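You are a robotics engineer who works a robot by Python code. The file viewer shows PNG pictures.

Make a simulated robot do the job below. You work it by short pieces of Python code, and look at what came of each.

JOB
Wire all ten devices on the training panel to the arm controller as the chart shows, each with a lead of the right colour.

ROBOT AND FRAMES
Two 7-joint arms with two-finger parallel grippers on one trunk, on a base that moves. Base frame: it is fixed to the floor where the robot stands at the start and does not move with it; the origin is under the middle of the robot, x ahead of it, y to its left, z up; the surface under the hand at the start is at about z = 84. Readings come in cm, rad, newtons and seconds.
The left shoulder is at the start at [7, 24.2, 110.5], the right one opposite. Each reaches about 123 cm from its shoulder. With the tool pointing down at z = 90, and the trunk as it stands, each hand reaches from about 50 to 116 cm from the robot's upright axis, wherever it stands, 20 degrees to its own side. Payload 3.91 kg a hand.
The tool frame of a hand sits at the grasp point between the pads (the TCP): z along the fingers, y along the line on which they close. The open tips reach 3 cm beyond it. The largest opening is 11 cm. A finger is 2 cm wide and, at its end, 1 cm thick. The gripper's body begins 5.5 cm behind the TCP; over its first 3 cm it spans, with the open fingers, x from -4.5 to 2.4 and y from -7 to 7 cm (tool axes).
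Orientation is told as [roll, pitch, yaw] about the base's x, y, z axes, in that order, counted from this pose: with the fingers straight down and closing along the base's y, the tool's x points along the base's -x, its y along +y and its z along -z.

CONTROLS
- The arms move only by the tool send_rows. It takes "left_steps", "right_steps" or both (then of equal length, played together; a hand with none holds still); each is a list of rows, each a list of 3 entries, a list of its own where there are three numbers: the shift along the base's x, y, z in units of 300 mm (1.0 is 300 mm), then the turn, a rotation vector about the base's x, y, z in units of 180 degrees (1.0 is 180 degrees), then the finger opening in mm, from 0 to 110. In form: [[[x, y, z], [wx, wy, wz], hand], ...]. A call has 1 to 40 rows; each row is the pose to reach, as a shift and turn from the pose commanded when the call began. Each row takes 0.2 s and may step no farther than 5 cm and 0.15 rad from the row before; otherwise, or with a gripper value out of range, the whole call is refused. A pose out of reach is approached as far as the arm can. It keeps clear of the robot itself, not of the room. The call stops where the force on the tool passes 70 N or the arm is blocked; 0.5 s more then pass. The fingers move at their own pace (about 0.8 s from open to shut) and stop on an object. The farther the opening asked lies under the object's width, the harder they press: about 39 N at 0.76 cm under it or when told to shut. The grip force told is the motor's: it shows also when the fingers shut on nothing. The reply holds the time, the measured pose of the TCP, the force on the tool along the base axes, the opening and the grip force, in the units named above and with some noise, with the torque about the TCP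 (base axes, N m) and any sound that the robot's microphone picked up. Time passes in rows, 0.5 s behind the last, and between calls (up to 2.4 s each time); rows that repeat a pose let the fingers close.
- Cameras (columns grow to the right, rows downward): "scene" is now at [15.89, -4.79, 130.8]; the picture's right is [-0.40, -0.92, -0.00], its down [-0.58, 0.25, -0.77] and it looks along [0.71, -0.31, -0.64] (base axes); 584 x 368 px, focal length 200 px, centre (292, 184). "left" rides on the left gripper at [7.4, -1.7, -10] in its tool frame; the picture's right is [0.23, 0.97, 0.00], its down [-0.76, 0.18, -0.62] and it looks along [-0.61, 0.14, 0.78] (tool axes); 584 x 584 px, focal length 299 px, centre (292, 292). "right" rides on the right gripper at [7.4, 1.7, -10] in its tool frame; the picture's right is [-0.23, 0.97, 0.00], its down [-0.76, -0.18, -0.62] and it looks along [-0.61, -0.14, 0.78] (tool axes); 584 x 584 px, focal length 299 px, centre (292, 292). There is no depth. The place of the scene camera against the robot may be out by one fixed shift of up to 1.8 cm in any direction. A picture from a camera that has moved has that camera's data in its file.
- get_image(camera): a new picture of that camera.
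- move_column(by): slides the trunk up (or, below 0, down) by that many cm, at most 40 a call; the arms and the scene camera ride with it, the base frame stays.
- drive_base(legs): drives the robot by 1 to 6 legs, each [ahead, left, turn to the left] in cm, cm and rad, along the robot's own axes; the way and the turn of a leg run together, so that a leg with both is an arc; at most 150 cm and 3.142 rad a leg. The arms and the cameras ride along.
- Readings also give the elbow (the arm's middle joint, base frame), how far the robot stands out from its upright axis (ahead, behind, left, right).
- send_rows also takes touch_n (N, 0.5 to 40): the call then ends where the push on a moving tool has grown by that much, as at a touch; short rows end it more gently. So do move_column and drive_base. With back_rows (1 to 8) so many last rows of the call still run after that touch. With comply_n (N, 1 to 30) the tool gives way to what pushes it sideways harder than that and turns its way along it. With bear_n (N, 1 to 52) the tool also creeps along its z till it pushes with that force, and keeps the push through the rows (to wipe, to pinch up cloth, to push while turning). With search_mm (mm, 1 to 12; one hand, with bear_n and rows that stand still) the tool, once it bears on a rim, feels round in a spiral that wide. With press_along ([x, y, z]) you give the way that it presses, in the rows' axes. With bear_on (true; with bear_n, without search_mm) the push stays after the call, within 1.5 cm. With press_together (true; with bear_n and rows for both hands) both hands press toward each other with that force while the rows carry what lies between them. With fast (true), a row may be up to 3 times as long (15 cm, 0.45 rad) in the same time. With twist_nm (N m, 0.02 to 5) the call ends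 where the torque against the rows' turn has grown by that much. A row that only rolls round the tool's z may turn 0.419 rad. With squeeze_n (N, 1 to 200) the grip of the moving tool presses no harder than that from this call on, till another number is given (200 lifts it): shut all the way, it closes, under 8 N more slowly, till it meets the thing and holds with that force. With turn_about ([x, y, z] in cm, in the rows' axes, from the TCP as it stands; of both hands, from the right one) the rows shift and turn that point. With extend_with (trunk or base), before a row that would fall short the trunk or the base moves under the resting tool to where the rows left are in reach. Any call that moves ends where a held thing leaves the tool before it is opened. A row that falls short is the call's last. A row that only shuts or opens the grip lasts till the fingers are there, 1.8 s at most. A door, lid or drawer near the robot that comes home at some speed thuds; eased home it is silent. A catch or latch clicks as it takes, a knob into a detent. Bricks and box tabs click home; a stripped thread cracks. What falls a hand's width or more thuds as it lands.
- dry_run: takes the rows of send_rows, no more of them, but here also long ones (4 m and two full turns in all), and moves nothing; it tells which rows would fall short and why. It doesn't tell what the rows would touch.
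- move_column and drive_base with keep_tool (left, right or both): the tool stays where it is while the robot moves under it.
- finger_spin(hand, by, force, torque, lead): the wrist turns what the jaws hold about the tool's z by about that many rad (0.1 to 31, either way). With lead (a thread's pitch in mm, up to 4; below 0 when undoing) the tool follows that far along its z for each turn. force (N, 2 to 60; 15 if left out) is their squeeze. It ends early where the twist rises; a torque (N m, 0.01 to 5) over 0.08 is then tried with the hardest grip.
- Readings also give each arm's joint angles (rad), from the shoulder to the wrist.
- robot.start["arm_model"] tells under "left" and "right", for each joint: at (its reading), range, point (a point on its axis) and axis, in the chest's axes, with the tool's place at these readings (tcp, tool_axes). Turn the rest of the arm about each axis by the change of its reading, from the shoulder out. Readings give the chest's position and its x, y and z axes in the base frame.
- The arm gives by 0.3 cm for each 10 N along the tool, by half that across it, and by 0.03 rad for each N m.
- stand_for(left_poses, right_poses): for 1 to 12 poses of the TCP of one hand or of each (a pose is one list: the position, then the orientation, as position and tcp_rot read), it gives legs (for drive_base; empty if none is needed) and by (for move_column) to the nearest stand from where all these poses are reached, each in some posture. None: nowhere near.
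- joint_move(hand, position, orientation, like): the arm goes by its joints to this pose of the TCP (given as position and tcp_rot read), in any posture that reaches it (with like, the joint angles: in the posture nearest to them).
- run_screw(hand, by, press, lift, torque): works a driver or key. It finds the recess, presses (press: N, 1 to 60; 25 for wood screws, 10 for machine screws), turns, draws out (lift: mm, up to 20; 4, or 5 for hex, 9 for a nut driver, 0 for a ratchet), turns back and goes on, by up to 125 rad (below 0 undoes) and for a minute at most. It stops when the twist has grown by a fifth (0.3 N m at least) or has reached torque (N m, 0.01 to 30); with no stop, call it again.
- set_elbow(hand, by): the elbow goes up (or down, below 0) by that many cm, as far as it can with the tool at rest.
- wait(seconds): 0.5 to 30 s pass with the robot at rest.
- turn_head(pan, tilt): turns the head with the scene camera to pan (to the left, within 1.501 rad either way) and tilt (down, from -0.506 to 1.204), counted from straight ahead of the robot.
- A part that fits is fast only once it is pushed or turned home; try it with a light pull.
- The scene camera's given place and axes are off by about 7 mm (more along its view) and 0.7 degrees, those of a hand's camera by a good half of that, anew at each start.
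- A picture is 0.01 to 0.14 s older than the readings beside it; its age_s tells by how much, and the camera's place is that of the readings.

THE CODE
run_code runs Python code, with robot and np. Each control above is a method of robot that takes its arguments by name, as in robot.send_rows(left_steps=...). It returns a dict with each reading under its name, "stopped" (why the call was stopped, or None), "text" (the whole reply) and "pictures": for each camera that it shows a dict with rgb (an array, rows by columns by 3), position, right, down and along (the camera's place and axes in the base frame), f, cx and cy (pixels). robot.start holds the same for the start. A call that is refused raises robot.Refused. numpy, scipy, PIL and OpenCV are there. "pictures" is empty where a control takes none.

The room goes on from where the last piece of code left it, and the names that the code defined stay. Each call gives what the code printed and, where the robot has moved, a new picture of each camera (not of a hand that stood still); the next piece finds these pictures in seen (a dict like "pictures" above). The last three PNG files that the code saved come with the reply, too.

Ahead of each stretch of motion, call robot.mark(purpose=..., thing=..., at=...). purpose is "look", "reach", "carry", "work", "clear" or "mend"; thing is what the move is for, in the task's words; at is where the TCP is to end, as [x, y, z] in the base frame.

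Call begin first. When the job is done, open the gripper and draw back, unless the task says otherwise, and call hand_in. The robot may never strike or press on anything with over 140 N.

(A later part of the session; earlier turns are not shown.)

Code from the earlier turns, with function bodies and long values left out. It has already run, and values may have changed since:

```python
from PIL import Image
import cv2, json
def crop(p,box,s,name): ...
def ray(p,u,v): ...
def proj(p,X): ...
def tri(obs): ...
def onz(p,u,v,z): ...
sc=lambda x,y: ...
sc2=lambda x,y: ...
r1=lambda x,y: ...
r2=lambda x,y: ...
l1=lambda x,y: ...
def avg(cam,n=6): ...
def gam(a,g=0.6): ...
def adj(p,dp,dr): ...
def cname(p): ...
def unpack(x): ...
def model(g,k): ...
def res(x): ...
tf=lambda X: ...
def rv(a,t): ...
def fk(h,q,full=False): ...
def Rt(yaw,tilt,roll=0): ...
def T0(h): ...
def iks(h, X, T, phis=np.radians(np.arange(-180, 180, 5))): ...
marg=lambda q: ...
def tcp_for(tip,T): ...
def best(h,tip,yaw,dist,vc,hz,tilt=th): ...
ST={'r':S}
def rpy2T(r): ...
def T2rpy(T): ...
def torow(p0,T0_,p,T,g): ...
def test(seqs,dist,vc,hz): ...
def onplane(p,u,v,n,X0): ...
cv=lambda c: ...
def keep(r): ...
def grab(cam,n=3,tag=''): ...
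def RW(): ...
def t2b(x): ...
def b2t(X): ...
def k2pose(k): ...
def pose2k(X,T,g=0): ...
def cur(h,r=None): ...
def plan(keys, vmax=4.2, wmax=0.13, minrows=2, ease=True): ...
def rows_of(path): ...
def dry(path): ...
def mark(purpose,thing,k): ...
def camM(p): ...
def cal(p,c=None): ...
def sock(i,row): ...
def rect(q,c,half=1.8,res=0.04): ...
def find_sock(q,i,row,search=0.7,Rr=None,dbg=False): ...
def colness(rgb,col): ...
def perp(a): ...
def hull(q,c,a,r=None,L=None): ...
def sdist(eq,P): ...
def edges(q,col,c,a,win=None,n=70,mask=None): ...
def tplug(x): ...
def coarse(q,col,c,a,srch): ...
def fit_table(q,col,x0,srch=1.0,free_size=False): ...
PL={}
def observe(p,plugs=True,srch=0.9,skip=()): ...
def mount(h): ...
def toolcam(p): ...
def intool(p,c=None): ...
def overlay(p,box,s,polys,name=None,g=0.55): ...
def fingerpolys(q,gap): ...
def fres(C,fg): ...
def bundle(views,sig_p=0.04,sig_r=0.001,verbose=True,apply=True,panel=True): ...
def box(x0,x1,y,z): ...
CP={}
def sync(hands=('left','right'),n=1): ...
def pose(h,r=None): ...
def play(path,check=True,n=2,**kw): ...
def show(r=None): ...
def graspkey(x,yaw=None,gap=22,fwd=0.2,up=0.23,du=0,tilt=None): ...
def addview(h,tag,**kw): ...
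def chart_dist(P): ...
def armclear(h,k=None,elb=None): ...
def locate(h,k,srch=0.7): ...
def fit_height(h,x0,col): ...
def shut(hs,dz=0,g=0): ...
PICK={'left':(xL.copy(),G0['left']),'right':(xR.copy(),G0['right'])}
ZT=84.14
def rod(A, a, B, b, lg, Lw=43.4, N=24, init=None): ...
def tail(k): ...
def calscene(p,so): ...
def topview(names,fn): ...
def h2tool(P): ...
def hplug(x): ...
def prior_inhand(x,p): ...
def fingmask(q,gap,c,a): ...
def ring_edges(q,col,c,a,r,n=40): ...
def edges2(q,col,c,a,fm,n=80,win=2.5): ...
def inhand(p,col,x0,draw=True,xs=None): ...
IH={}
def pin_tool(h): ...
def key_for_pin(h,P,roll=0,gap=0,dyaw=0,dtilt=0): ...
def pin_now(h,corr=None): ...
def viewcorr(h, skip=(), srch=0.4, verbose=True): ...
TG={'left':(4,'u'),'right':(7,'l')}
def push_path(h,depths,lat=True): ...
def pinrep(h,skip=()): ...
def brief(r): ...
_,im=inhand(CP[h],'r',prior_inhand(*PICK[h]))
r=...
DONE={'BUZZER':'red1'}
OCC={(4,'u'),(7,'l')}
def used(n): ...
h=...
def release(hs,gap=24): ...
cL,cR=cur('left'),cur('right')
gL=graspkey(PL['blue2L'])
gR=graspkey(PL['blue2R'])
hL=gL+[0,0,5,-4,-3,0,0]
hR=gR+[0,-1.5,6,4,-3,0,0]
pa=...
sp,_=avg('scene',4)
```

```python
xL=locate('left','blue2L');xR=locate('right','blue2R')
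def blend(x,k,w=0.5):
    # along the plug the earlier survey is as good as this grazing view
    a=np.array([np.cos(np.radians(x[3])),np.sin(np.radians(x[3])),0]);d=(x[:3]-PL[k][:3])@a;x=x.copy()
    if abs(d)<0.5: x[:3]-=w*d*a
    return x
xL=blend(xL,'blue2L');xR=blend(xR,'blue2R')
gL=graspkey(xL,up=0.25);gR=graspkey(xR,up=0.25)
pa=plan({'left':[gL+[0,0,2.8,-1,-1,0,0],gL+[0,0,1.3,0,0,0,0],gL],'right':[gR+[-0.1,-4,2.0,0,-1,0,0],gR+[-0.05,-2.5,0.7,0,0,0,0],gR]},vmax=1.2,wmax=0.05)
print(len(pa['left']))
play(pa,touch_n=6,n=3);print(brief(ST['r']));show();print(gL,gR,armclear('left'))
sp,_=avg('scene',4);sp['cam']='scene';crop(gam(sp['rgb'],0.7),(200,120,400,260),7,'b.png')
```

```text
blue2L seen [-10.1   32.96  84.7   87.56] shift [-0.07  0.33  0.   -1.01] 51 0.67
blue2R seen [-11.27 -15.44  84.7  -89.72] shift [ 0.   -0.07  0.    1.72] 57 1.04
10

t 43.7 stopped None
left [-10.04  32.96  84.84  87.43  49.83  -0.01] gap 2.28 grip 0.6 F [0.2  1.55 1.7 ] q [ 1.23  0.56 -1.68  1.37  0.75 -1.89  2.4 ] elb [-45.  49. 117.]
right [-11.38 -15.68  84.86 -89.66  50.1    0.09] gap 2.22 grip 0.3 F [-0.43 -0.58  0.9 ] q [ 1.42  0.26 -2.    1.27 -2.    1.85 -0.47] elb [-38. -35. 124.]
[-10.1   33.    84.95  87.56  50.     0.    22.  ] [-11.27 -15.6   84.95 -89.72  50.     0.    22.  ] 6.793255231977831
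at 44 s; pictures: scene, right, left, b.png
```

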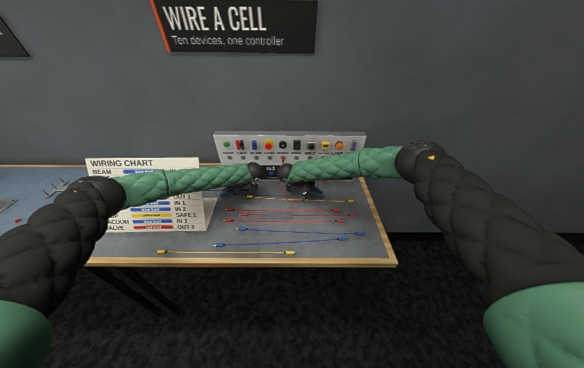

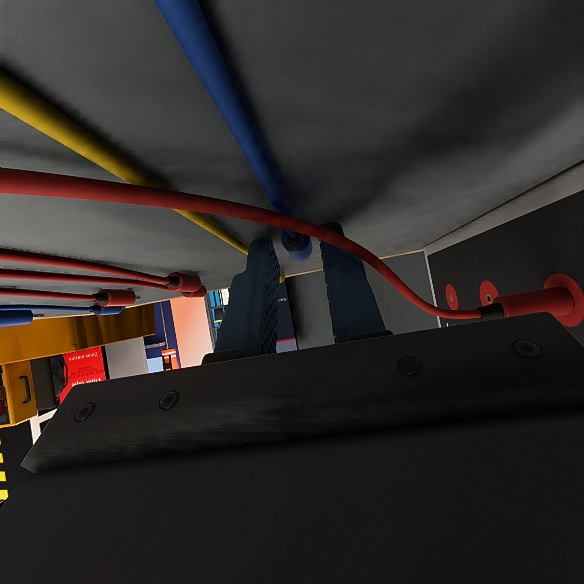

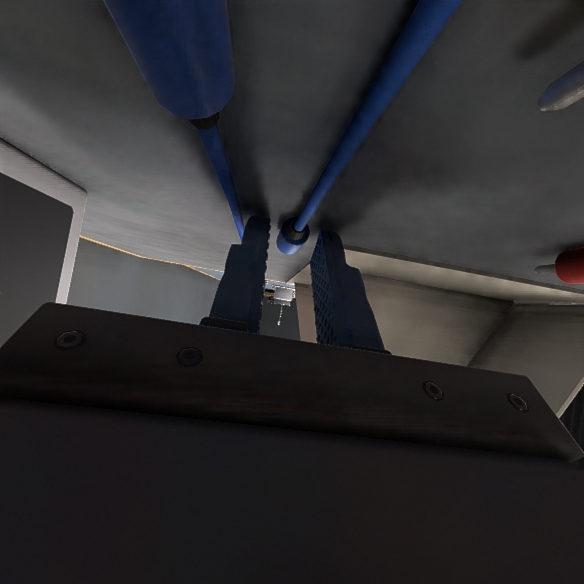

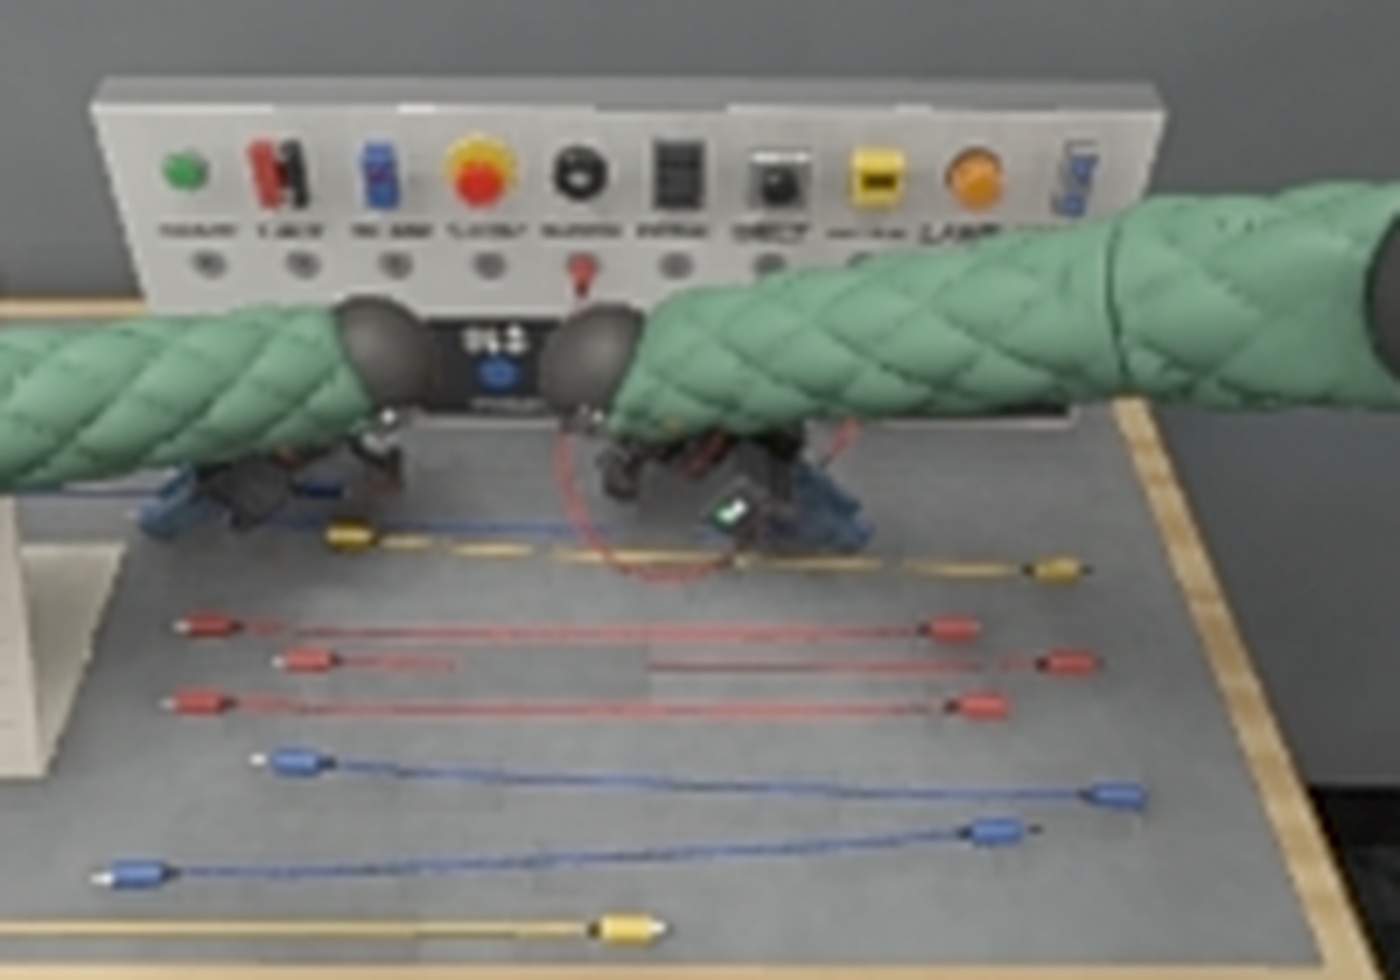

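```python
shut(['left','right']);show()
PICK={'left':(xL.copy(),CP['left']),'right':(xR.copy(),CP['right'])}
ok=all(1.0<ST['r'][h+'_finger_gap']<1.3 for h in CP)
if ok:
    cL,cR=cur('left'),cur('right')
    pa=plan({'left':[cL+[-0.1,-0.4,2.2,0,0,0,0],[-12.5,30.3,89.3,80,50,0,0],[-15,28.5,92,70,50,0,0]],
             'right':[cR+[-0.3,-0.1,2.2,0,0,0,0],[-18,-16.5,88.8,-92,50,0,0],[-25,-16,91,-85,50,0,0]]},vmax=2.2)
    mark('carry','blue lead, BEAM to IN 4',[-3,cv(5),89.8,0,50,0])
    play(pa,n=3);show();print(armclear('left'))
    sp,_=avg('scene',4);sp['cam']='scene';crop(gam(sp['rgb'],0.7),(200,120,400,260),7,'b.png')
```

```text
t 44.6 stopped None
left [-10.04  32.99  84.73  87.36  49.89  -0.08] gap 1.15 grip 39.1 F [1.69 0.91 3.8 ] q [ 1.23  0.56 -1.68  1.37  0.75 -1.89  2.4 ] elb [-45.  49. 117.]
right [-11.17 -15.65  84.79 -89.72  50.24   0.1 ] gap 1.16 grip 39.1 F [ 0.55 -0.97  2.6 ] q [ 1.41  0.26 -2.01  1.26 -2.    1.85 -0.47] elb [-38. -35. 124.]
EXTRA {'left_mean force': [1.04, 0.59, 2.72], 'right_mean force': [0.08, -0.94, 2.0]}
t 47.7 stopped None
left [-15.34  28.37  92.15  70.25  50.17   0.06] gap 1.15 grip 38.6 F [-0.13  0.06  0.1 ] q [ 1.31  0.65 -1.73  1.71  0.68 -1.92  2.32] elb [-47.  54. 121.]
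right [-25.19 -16.01  91.2  -85.03  49.88  -0.17] gap 1.16 grip 39.1 F [-0.85 -0.3  -0.1 ] q [ 1.58  0.36 -2.12  1.75 -1.87  1.88 -0.22] elb [-39. -41. 132.]
EXTRA {'heard': 'pop, thud'}
14.064536651312851
at 48 s; pictures: scene, right, left, b.png
```

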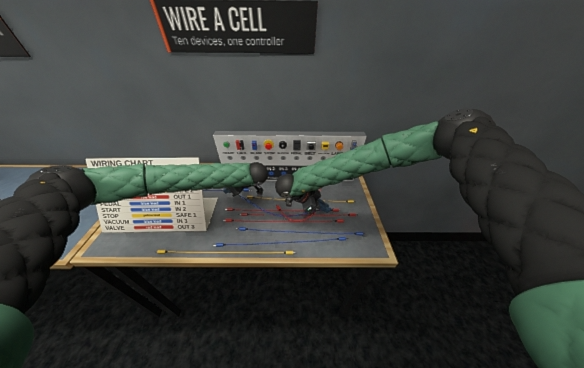

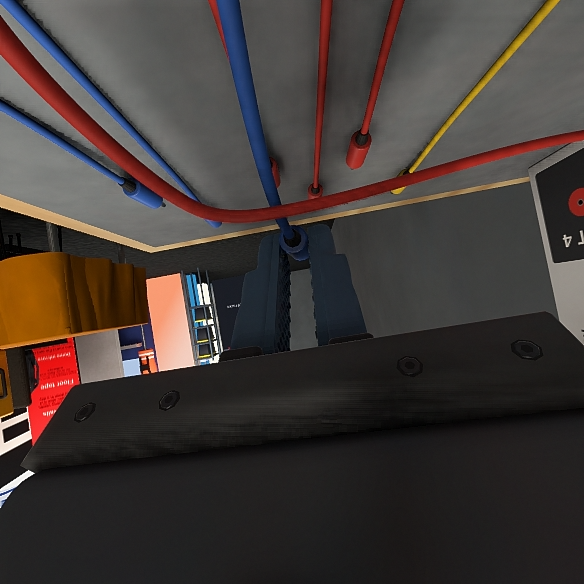

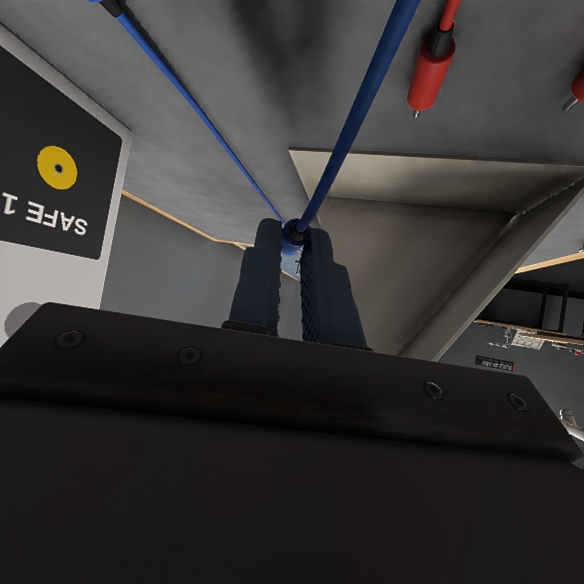

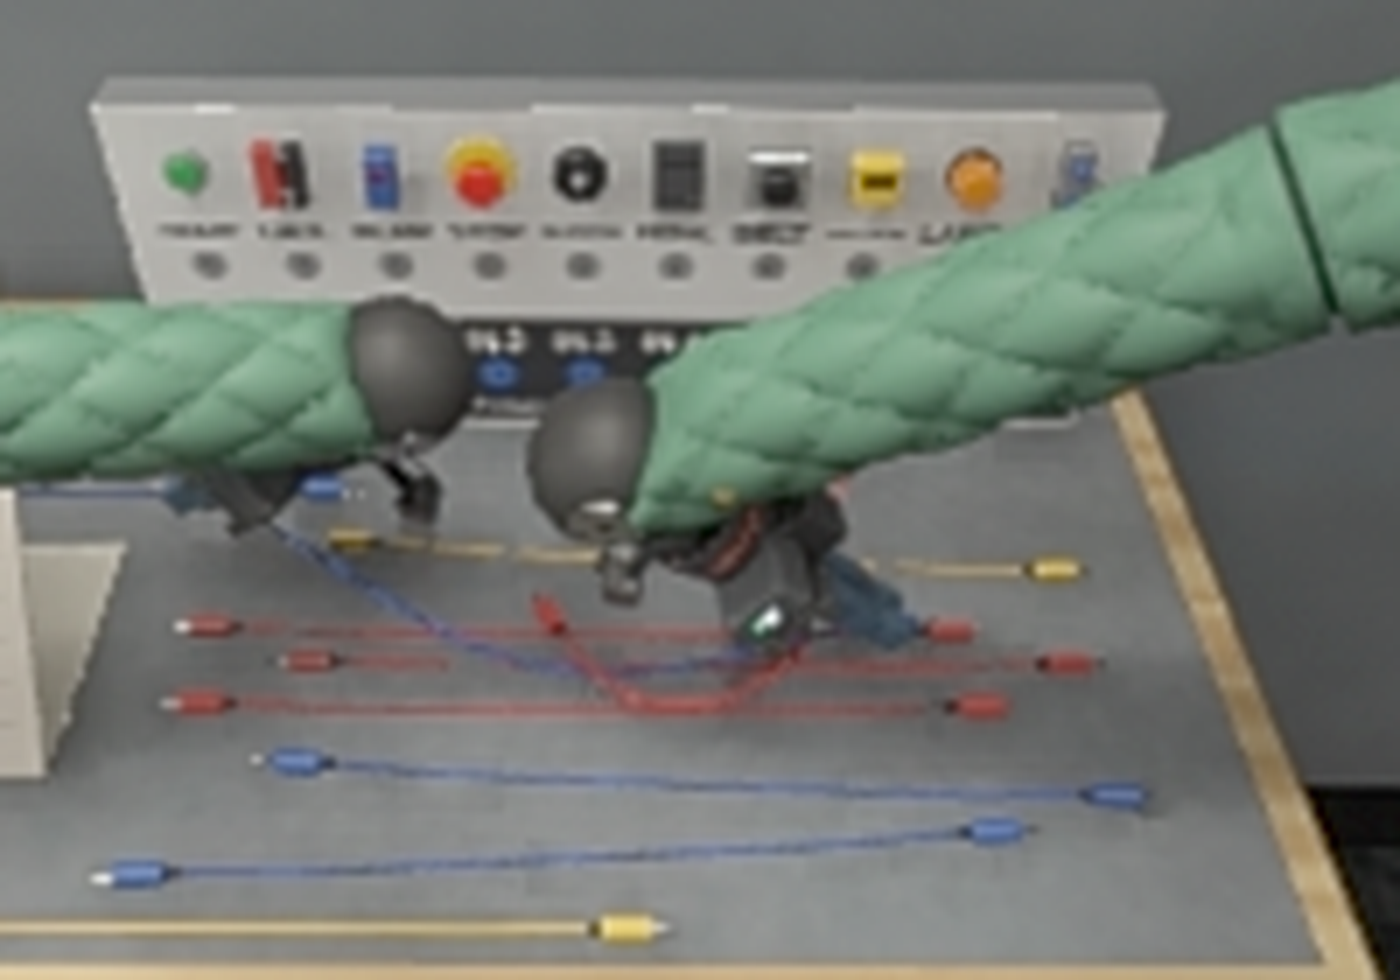

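```python
sp,_=avg('scene',10);sp['cam']='scene'
q=cal(sp)
grid=[(proj(q,t2b(np.array([[u,v,ZT] for v in(-25,15)]))),(255,255,255),False) for u in(-20,-30)]+[(proj(q,t2b(np.array([[u,v,ZT] for u in(-10,-35)]))),(255,255,255),False) for v in(-20,-10,0,10)]
_=overlay(sp,(255,175,345,240),15,[],'a.png',0.6)
crop(gam(CP['right']['rgb'],0.6),(0,0,584,300),2.5,'b.png')
print(b2t(onz(q,200+548/7,120+612/7,84.7)),b2t(CP['right']['position']),b2t(CP['left']['position']))
def curve3d(qa,pa_,qb,polyb):
    out=[]
    pb=np.vstack([np.linspace(polyb[i],polyb[i+1],20) for i in range(len(polyb)-1)])
    for uv in pa_:
        o,d=ray(qa,*uv);X=o+np.linspace(2,40,400)[:,None]*d;D=np.linalg.norm(proj(qb,X)[:,None]-pb[None],axis=2).min(1);out.append(np.r_[b2t(X[D.argmin()]),D.min()])
    return np.array(out)
sred=np.array([(565,632),(600,670),(635,700),(680,707),(730,700),(770,678),(805,645),(845,490)])/7+[200,120]
print(curve3d(cal(CP['right']),[(2,48),(60,118),(130,175),(215,215),(280,211),(400,180),(500,155),(580,138)],q,sred))
```

```text
[-18.71   5.2   84.7 ] [-24.76  -1.2   93.91] [-18.71  13.93  94.79]
[[-29.23  -5.58  89.04   0.14]
 [-29.21  -6.57  89.59   0.06]
 [-28.75  -7.93  90.22   0.09]
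 [-27.4   -9.75  90.92   0.14]
 [-25.54 -10.73  90.86   0.33]
 [-21.22 -11.85  90.22   0.57]
 [-16.83 -13.14  89.56   0.17]
 [-12.63 -14.38  89.06   0.34]]
at 48 s; pictures: a.png, b.png
```

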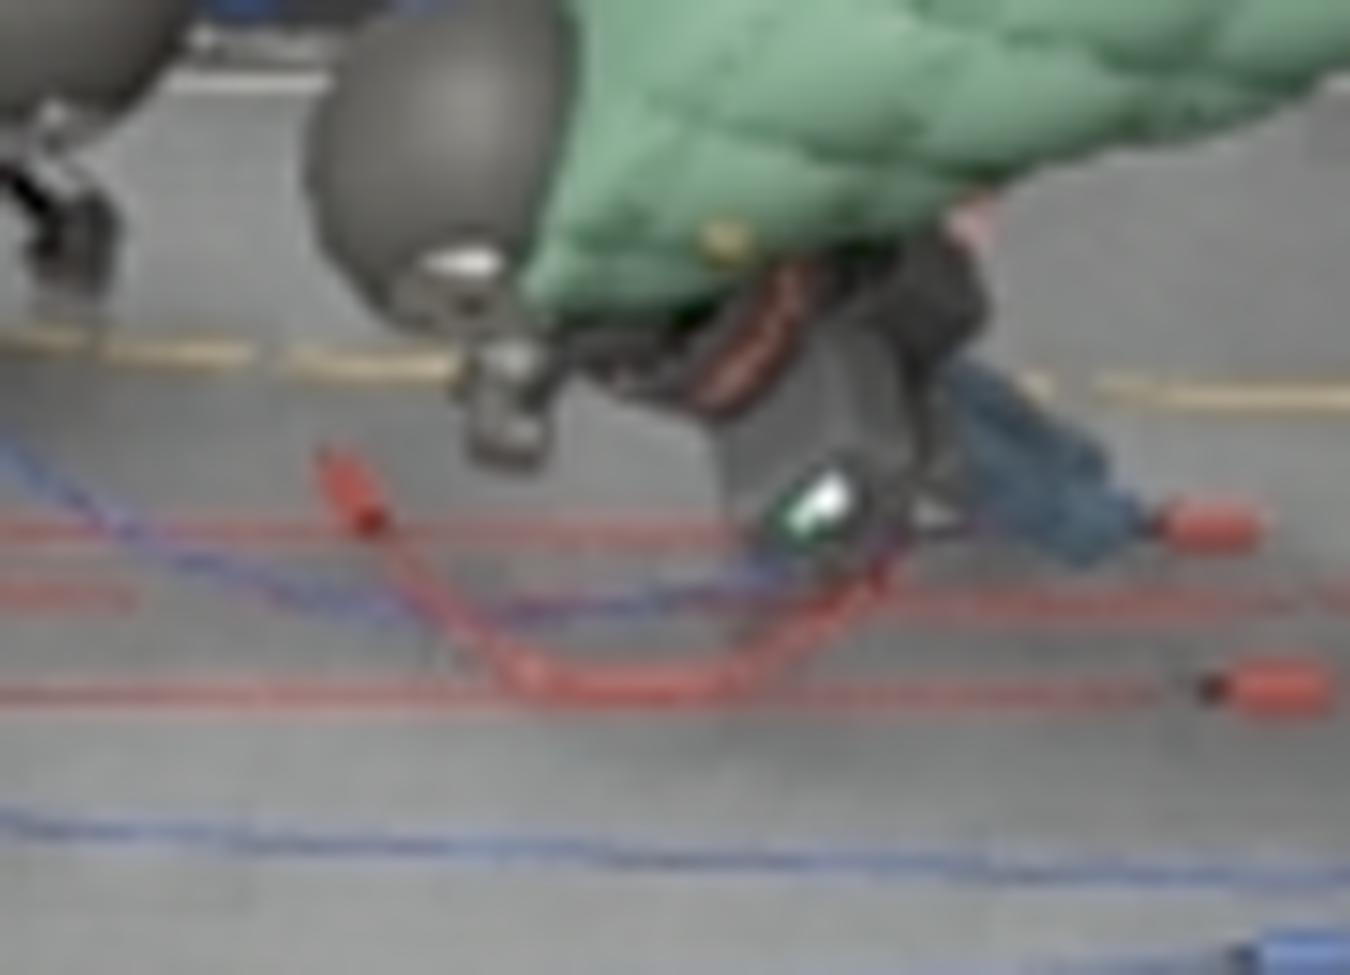

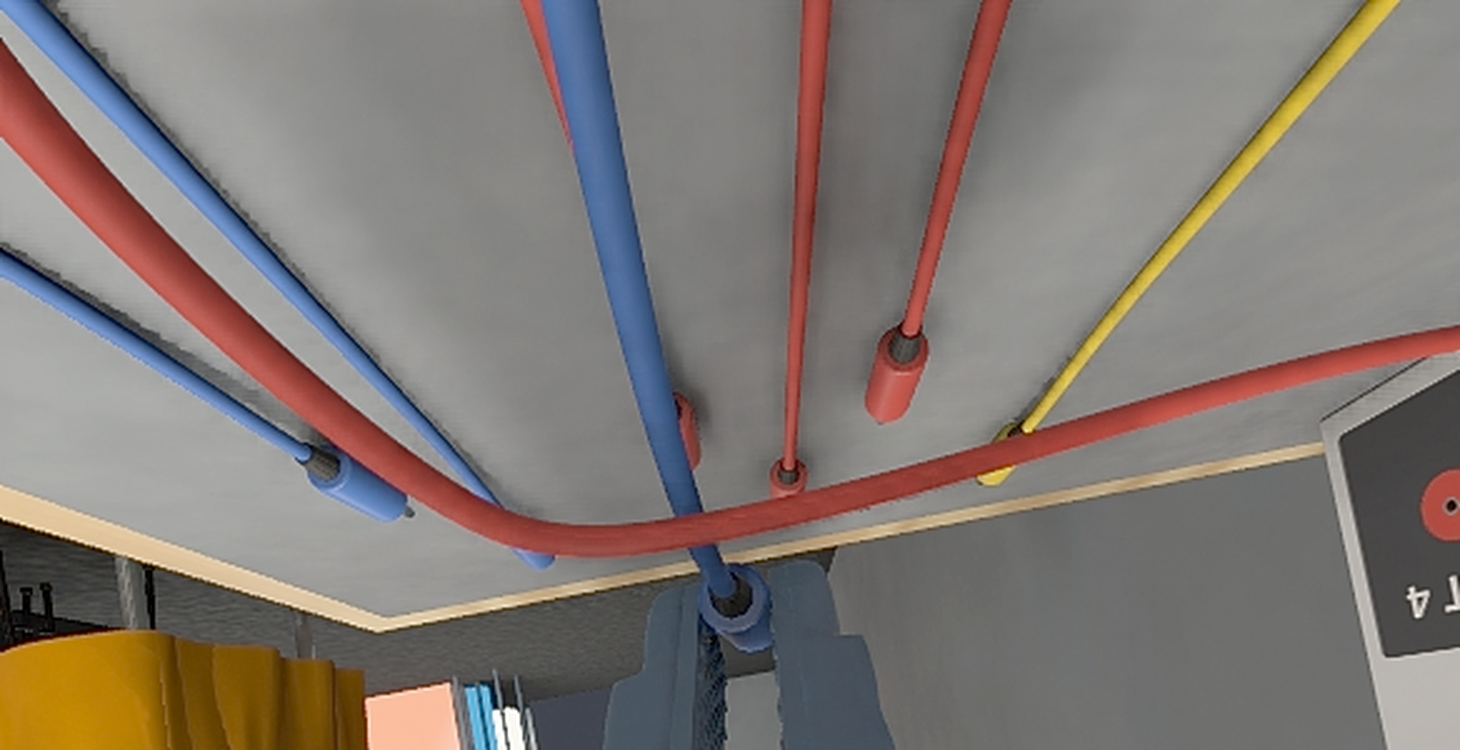

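```python
DONE.pop('BUZZER');OCC.discard((4,'u'))
def scene(box=(200,120,400,260),s=7,name='b.png',n=4):
    global sp
    sp,_=avg('scene',n);sp['cam']='scene';crop(gam(sp['rgb'],0.7),box,s,name)
pa=plan({'left':[[-22,28.3,91.5,78,50,0,0],[-31,28,91.5,82,50,0,0]],
         'right':[[-29,-18.3,90.8,-86,50,0,0],[-35,-18.8,90.8,-86,50,0,0]]},vmax=2.0)
mark('mend','blue lead, out from under the red cord',[-35,-18.8,90.8,-86,50,0])
play(pa,n=2,touch_n=3.5);print(brief(ST['r']));show();scene((220,150,380,260),8)
```

```text
t 54.8 stopped None
left [-30.54  27.93  91.35  82.03  50.06   0.19] gap 1.15 grip 39.0 F [-0.16  0.16  1.1 ] q [ 1.47  0.67 -2.    1.97  1.   -1.99  2.81] elb [-46.  55. 127.]
right [-35.   -18.73  90.71 -86.    49.97  -0.23] gap 1.15 grip 38.5 F [ 1.04  0.05 -0.4 ] q [ 1.61  0.41 -2.21  1.97 -1.82  1.86 -0.02] elb [-39. -43. 134.]
at 55 s; pictures: scene, right, left, b.png
```

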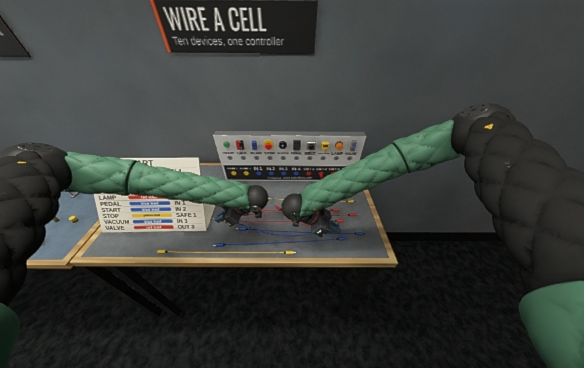

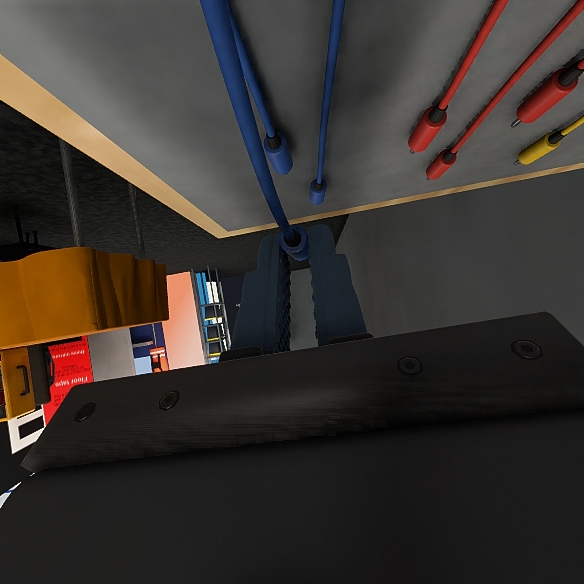

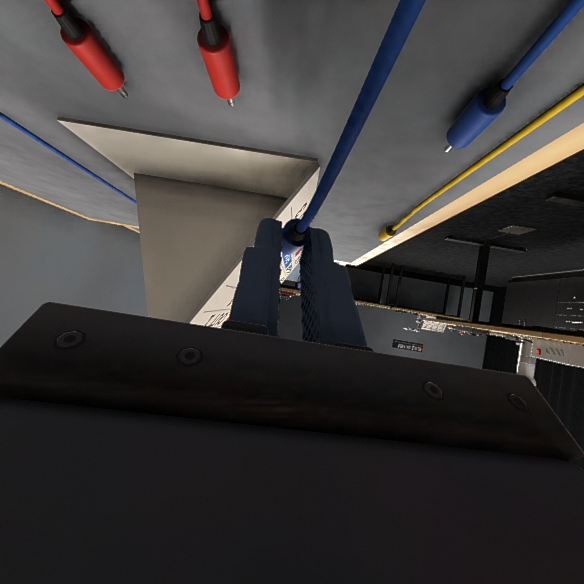

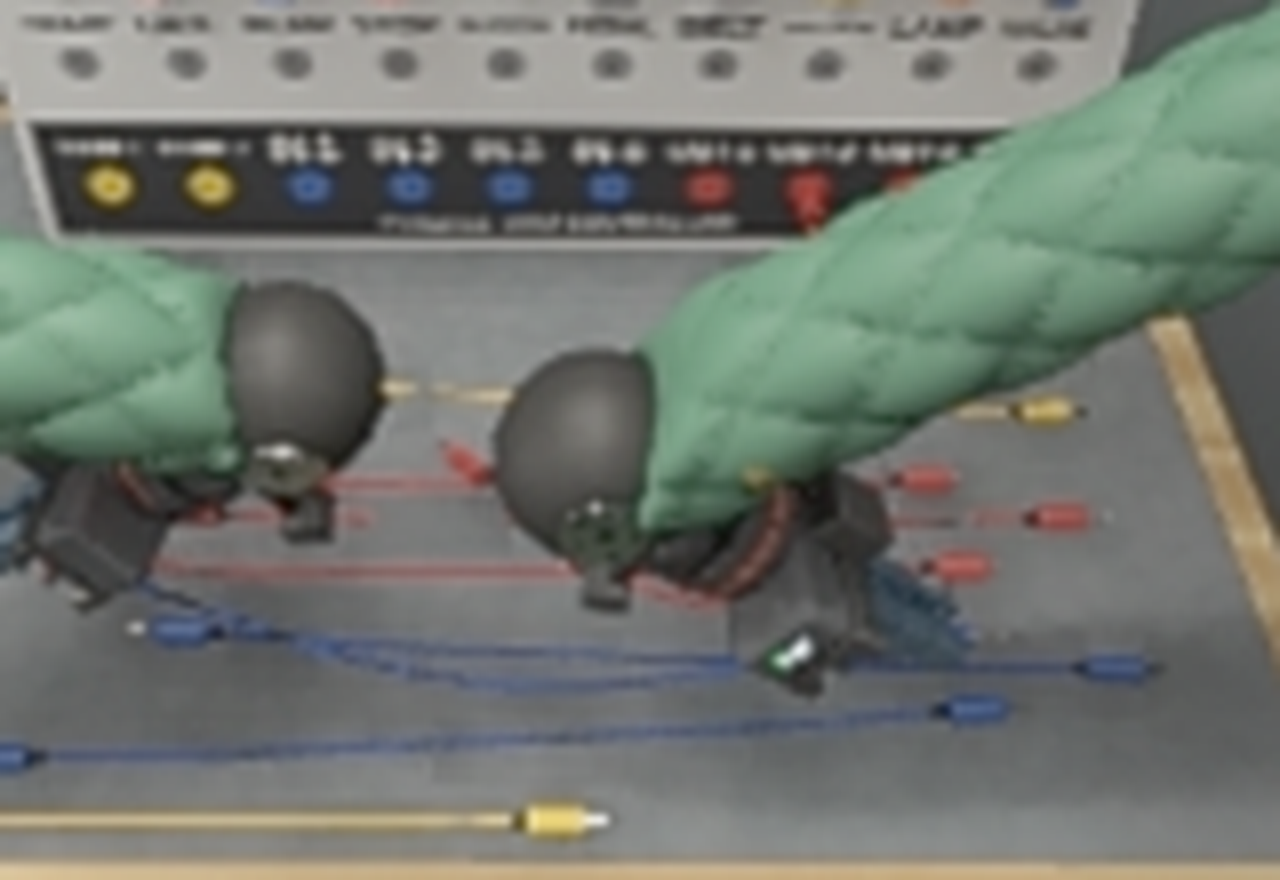

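```python
def measure_inhand(col,hs=('left','right'),n=5,name='a.png'):
    sync(hs,n);ims=[]
    for h in hs:
        IH[h],im=inhand(CP[h],col,prior_inhand(*PICK[h]));ims.append(im)
    Image.fromarray(np.hstack(ims)).save(name)
measure_inhand('b')
ims=[cv2.resize(np.clip(colness(CP[h]['rgb'],'b')[212:267,265:320]*6+30,0,255).astype(np.uint8),None,fx=11,fy=11,interpolation=cv2.INTER_NEAREST) for h in CP]
Image.fromarray(np.hstack(ims)).save('b.png')
for h in CP: print(CP[h]['rgb'][260,262],CP[h]['rgb'][260,325],CP[h]['rgb'][245,292])
```

```text
left inhand [-0.2  -0.12 -0.03 -5.98  7.5 ] prior [-0.19  0.   -0.03  0.    0.11] bias 0.19 rs 0.40 n 17 20 rms 0.99 pin tip [ 2.37 -0.39  0.31]
right inhand [-0.27 -0.03 -0.14  0.18  2.51] prior [-0.25  0.   -0.09  0.   -0.24] bias 0.66 rs 0.39 n 28 29 rms 0.70 pin tip [ 2.33 -0.02 -0.03]
[28 33 41] [26 30 38] [38 42 56]
[29 38 45] [29 38 46] [4 5 7]
at 55 s; pictures: a.png, b.png
```

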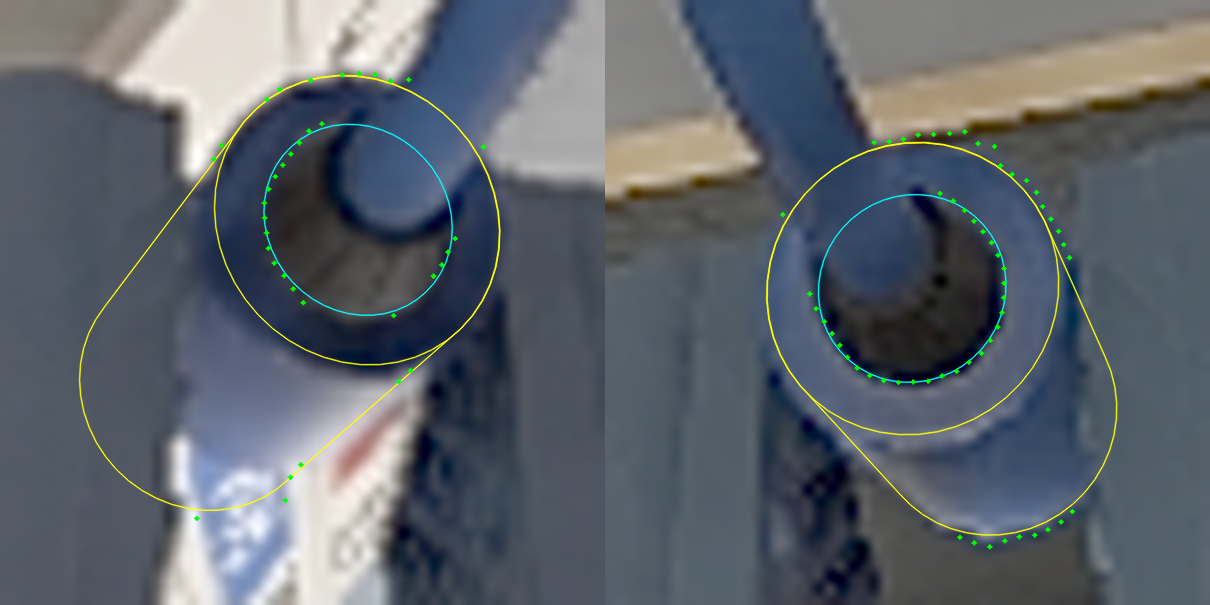

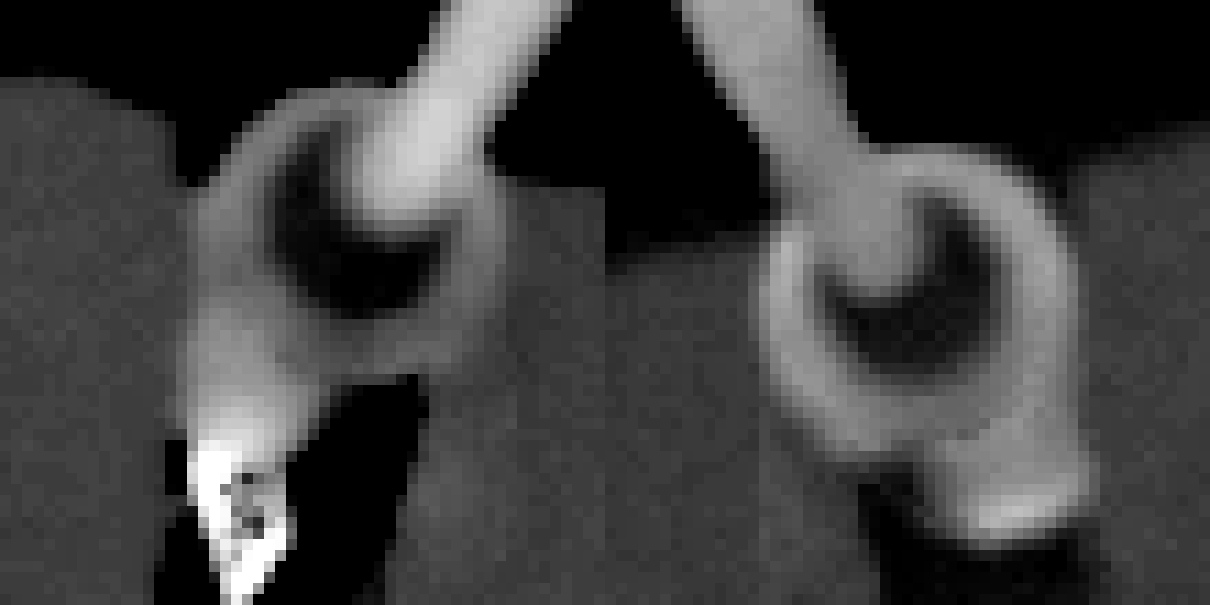

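```python
TG={'left':(4,'l'),'right':(7,'u')}
pa=plan({'left':[[-27,23,98.5,58,50,0,0],[-15,10,98,20,50,0,0],[-6.5,3.4,95.3,0,49,0,0]],
         'right':[[-30,-18.5,99.5,-60,50,0,0],[-17,-17,101,-20,50,0,0],[-6.5,-16,99.3,0,49,0,0]]})
print(len(pa['left']))
mark('carry','blue lead, VACUUM to IN 3',[-3,cv(4),89.7,0,50,0])
play(pa,n=1);print(brief(ST['r']));show();scene((220,130,380,240),8)
measure_inhand('b')
```

```text
14

t 58.8 stopped None
left [-6.89  3.64 95.26  0.11 49.02 -0.13] gap 1.15 grip 38.7 F [ 0.35 -0.09 -0.7 ] q [ 1.65  0.45 -2.12  1.75  0.53 -1.04  1.84] elb [-40.  45. 136.]
right [ -6.45 -16.06  99.33   0.22  48.94   0.13] gap 1.15 grip 39.3 F [ 0.47  0.48 -0.5 ] q [ 1.75  0.63 -2.19  1.84 -2.61  0.94 -1.37] elb [-45. -54. 140.]
left inhand [-0.2   0.01 -0.17  0.19  1.39] prior [-0.19  0.   -0.03  0.    0.11] bias 0.38 rs 0.39 n 33 28 rms 0.61 pin tip [ 2.39  0.02 -0.1 ]
right inhand [-0.26 -0.02 -0.16 -0.05  2.05] prior [-0.25  0.   -0.09  0.   -0.24] bias 0.18 rs 0.39 n 37 26 rms 0.59 pin tip [ 2.34 -0.03 -0.07]
at 59 s; pictures: scene, right, left, b.png, a.png
```

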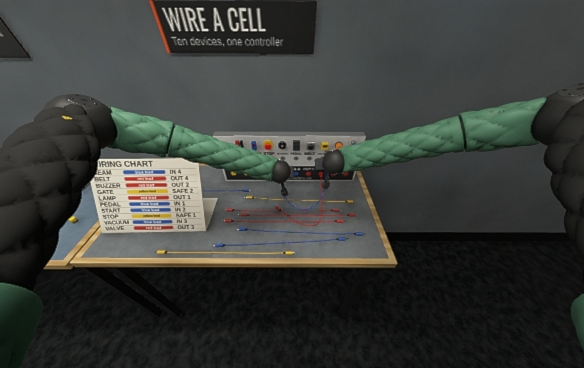

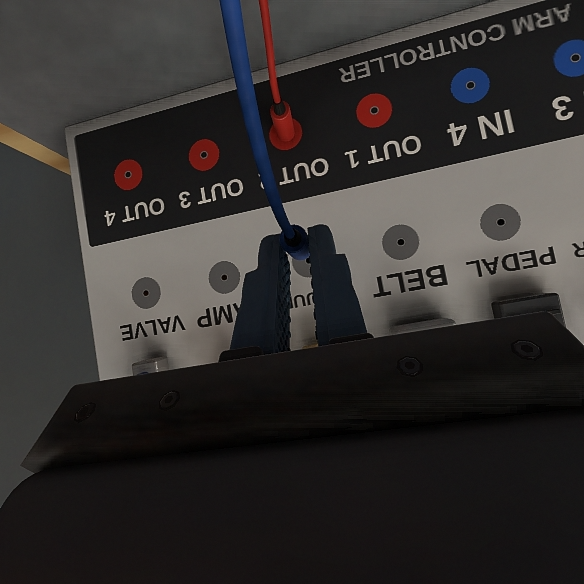

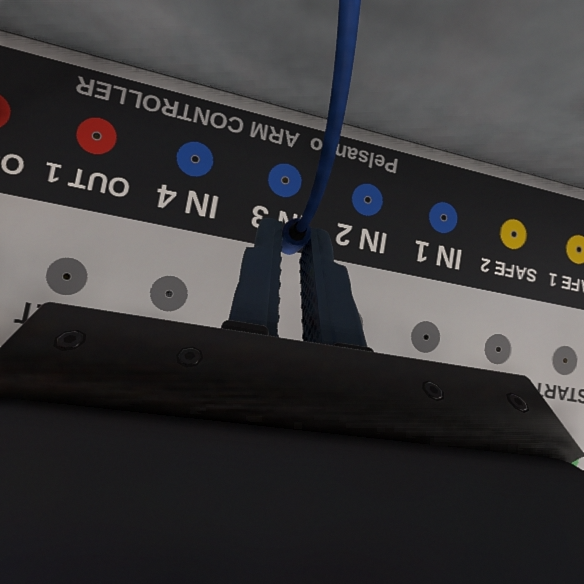

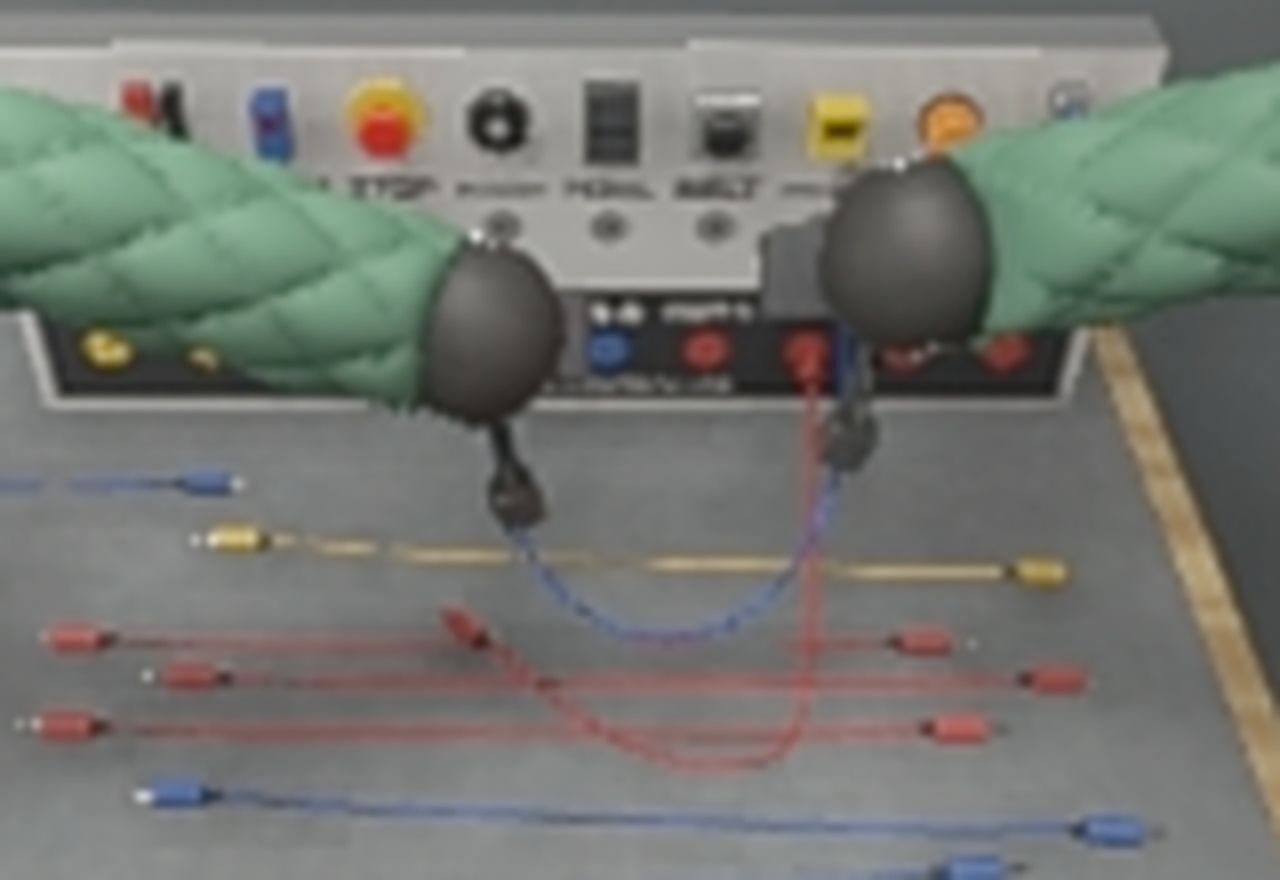

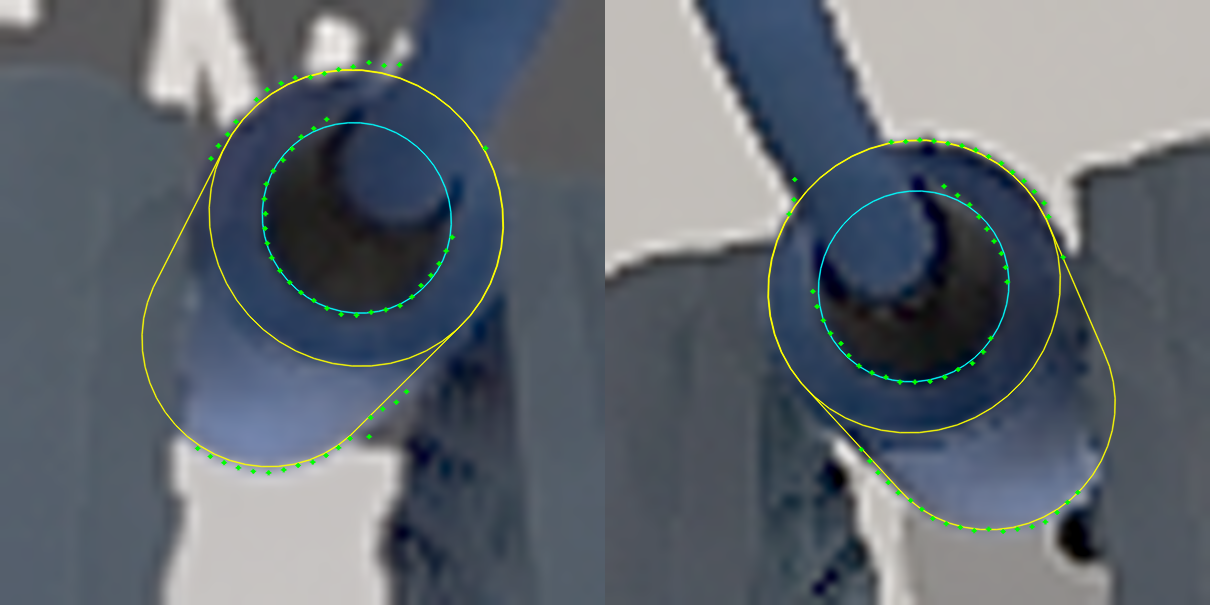

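```python
def seated_view(h,tg,col,s=8,half=28):
    p=CP[h];q=cal(p);c=t2b(sock(*tg)+[-1.3,0,0]);a=RW()[:,0];m=proj(q,c).astype(int)
    an=np.linspace(0,2*np.pi,40);ring=np.c_[0*an,np.cos(an),np.sin(an)]
    m=np.clip(m,half,584-half)
    return overlay(p,(m[0]-half,m[1]-half,m[0]+half,m[1]+half),s,[(hull(q,c,a)[0],(255,255,0),True),(proj(q,t2b(sock(*tg)+ring*1.2)),(0,255,0),True)],g=0.5)
Image.fromarray(seated_view('right',(7,'l'),'r',10,34)).save('a.png')
def lineup(hs,off=0.75,via=None):
    C={h:viewcorr(h,OCC,verbose=False) for h in hs}
    kk={h:key_for_pin(h,sock(*TG[h])+[-off,0,0]-0.5*C[h]) for h in hs}
    pa=plan({h:[kk[h]+np.r_[via[h] if via else [-1.0,0,0.4],0,0,0,0],kk[h]] for h in hs},vmax=2.2)
    play(pa,n=3)
    return {h:pinrep(h,OCC) for h in hs}
e=lineup(['left','right'])
```

```text
left (4, 'l') pin-socket [-0.62  0.11  0.13] axis [ 1.   -0.    0.01] F [ 1.33 -0.17 -0.2 ] gap 1.15 corr [ 0.04 -0.    0.04]
right (7, 'u') pin-socket [-0.66  0.08 -0.15] axis [1.   0.   0.01] F [ 0.57  0.2  -0.3 ] gap 1.15 corr [-0.02  0.06 -0.02]
at 60 s; pictures: scene, right, left, a.png
```

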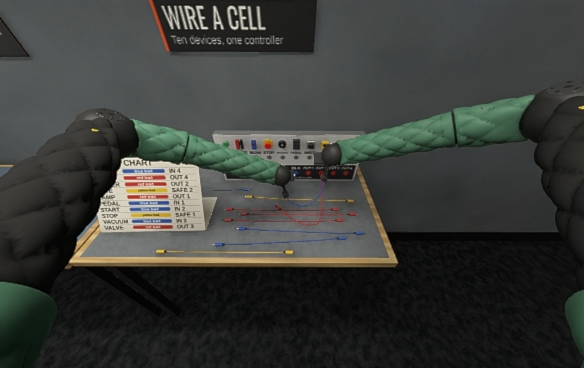

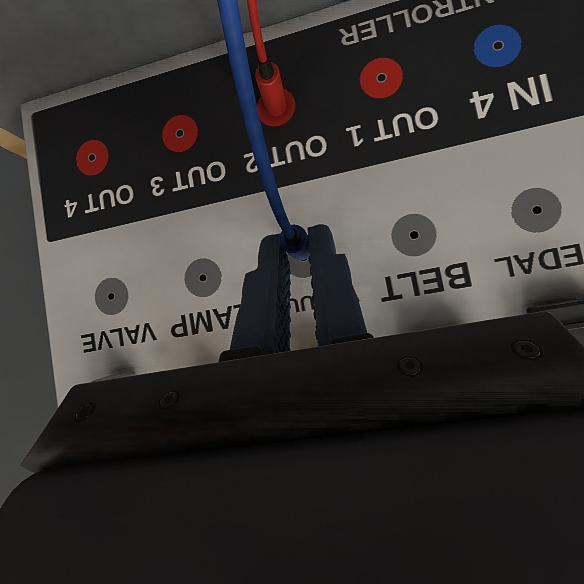

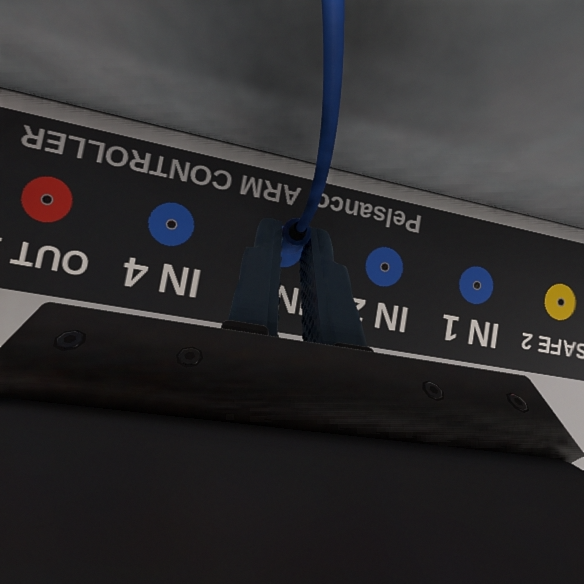

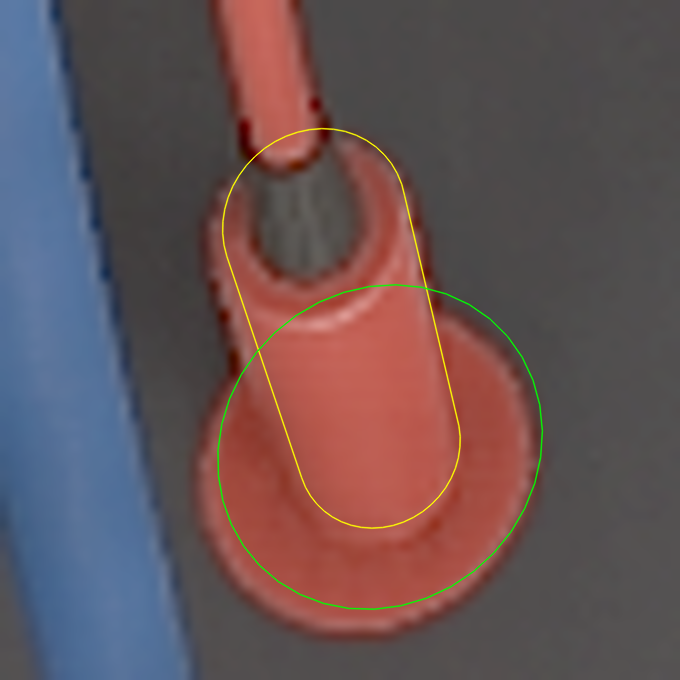

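```python
NAMES={'u':['START','GATE','BEAM','STOP','BUZZER','PEDAL','BELT','VACUUM','LAMP','VALVE'],'l':['SAFE 1','SAFE 2','IN 1','IN 2','IN 3','IN 4','OUT 1','OUT 2','OUT 3','OUT 4']}
COLN={'r':'red','b':'blue','y':'yellow'}
LOG=[]
def insert(h,col,force=15):
    e=pinrep(h,OCC);nm=NAMES[TG[h][1]][TG[h][0]]
    mark('work',f'{COLN[col]} lead, plug into {nm}',key_for_pin(h,sock(*TG[h])+[1.2,0,0]))
    ds=[d for d in[-0.4,-0.15,0.15,0.5,0.85,1.15,1.4,1.6,1.8,2.0] if d>e[0]+0.05]
    r=play({h:push_path(h,ds)},check=False,n=3,touch_n=force);print(brief(r)[:110]);e=pinrep(h,OCC)
    ok='snap' in r['text'];LOG.append((nm,ok,e.round(2)))
    if ok: OCC.add(TG[h])
    return ok
def pulltest(hs):
    e0={h:cur(h)[0] for h in hs}
    r=play({h:np.array([cur(h)+[-d,0,0,0,0,0,0] for d in(0.08,0.16)]) for h in hs},check=False,n=2,touch_n=3);print('pull:',brief(r)[:110])
    for h in hs: print('  ',h,'moved %.2f'%(cur(h)[0]-e0[h]),'F',np.array(r[h+'_ft_force'])@RW())
    return 'pop' not in r['text']
okL=insert('left','b')
okR=okL and insert('right','b')
if okL and okR: pulltest(['left','right'])
```

```text
left (4, 'l') pin-socket [-0.62  0.11  0.13] axis [ 1.   -0.    0.01] F [ 1.33 -0.17 -0.2 ] gap 1.15 corr [ 0.04 -0.    0.04]
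heard: snap | stopped in row 10 (left hand): the force on the tool changed by as much as was asked; the comman
left (4, 'l') pin-socket [1.24 0.02 0.04] axis [ 1.   -0.    0.01] F [-2.08  1.7   0.9 ] gap 1.15 corr [-0.01  0.12  0.04]
right (7, 'u') pin-socket [-0.65  0.07 -0.16] axis [1.   0.   0.01] F [0.25 0.19 0.1 ] gap 1.15 corr [-0.02  0.05 -0.02]
heard: snap | stopped in row 10 (right hand): the force on the tool changed by as much as was asked; the comma
right (7, 'u') pin-socket [1.19 0.01 0.07] axis [ 1.   -0.    0.01] F [-2.41 -1.27  0.8 ] gap 1.15 corr [-0.03  0.02  0.06]
pull: 
   left moved -0.22 F [ 2.71 -1.06 -0.5 ]
   right moved -0.03 F [ 0.7  -0.49  1.9 ]
at 66 s; pictures: scene, right, left
```

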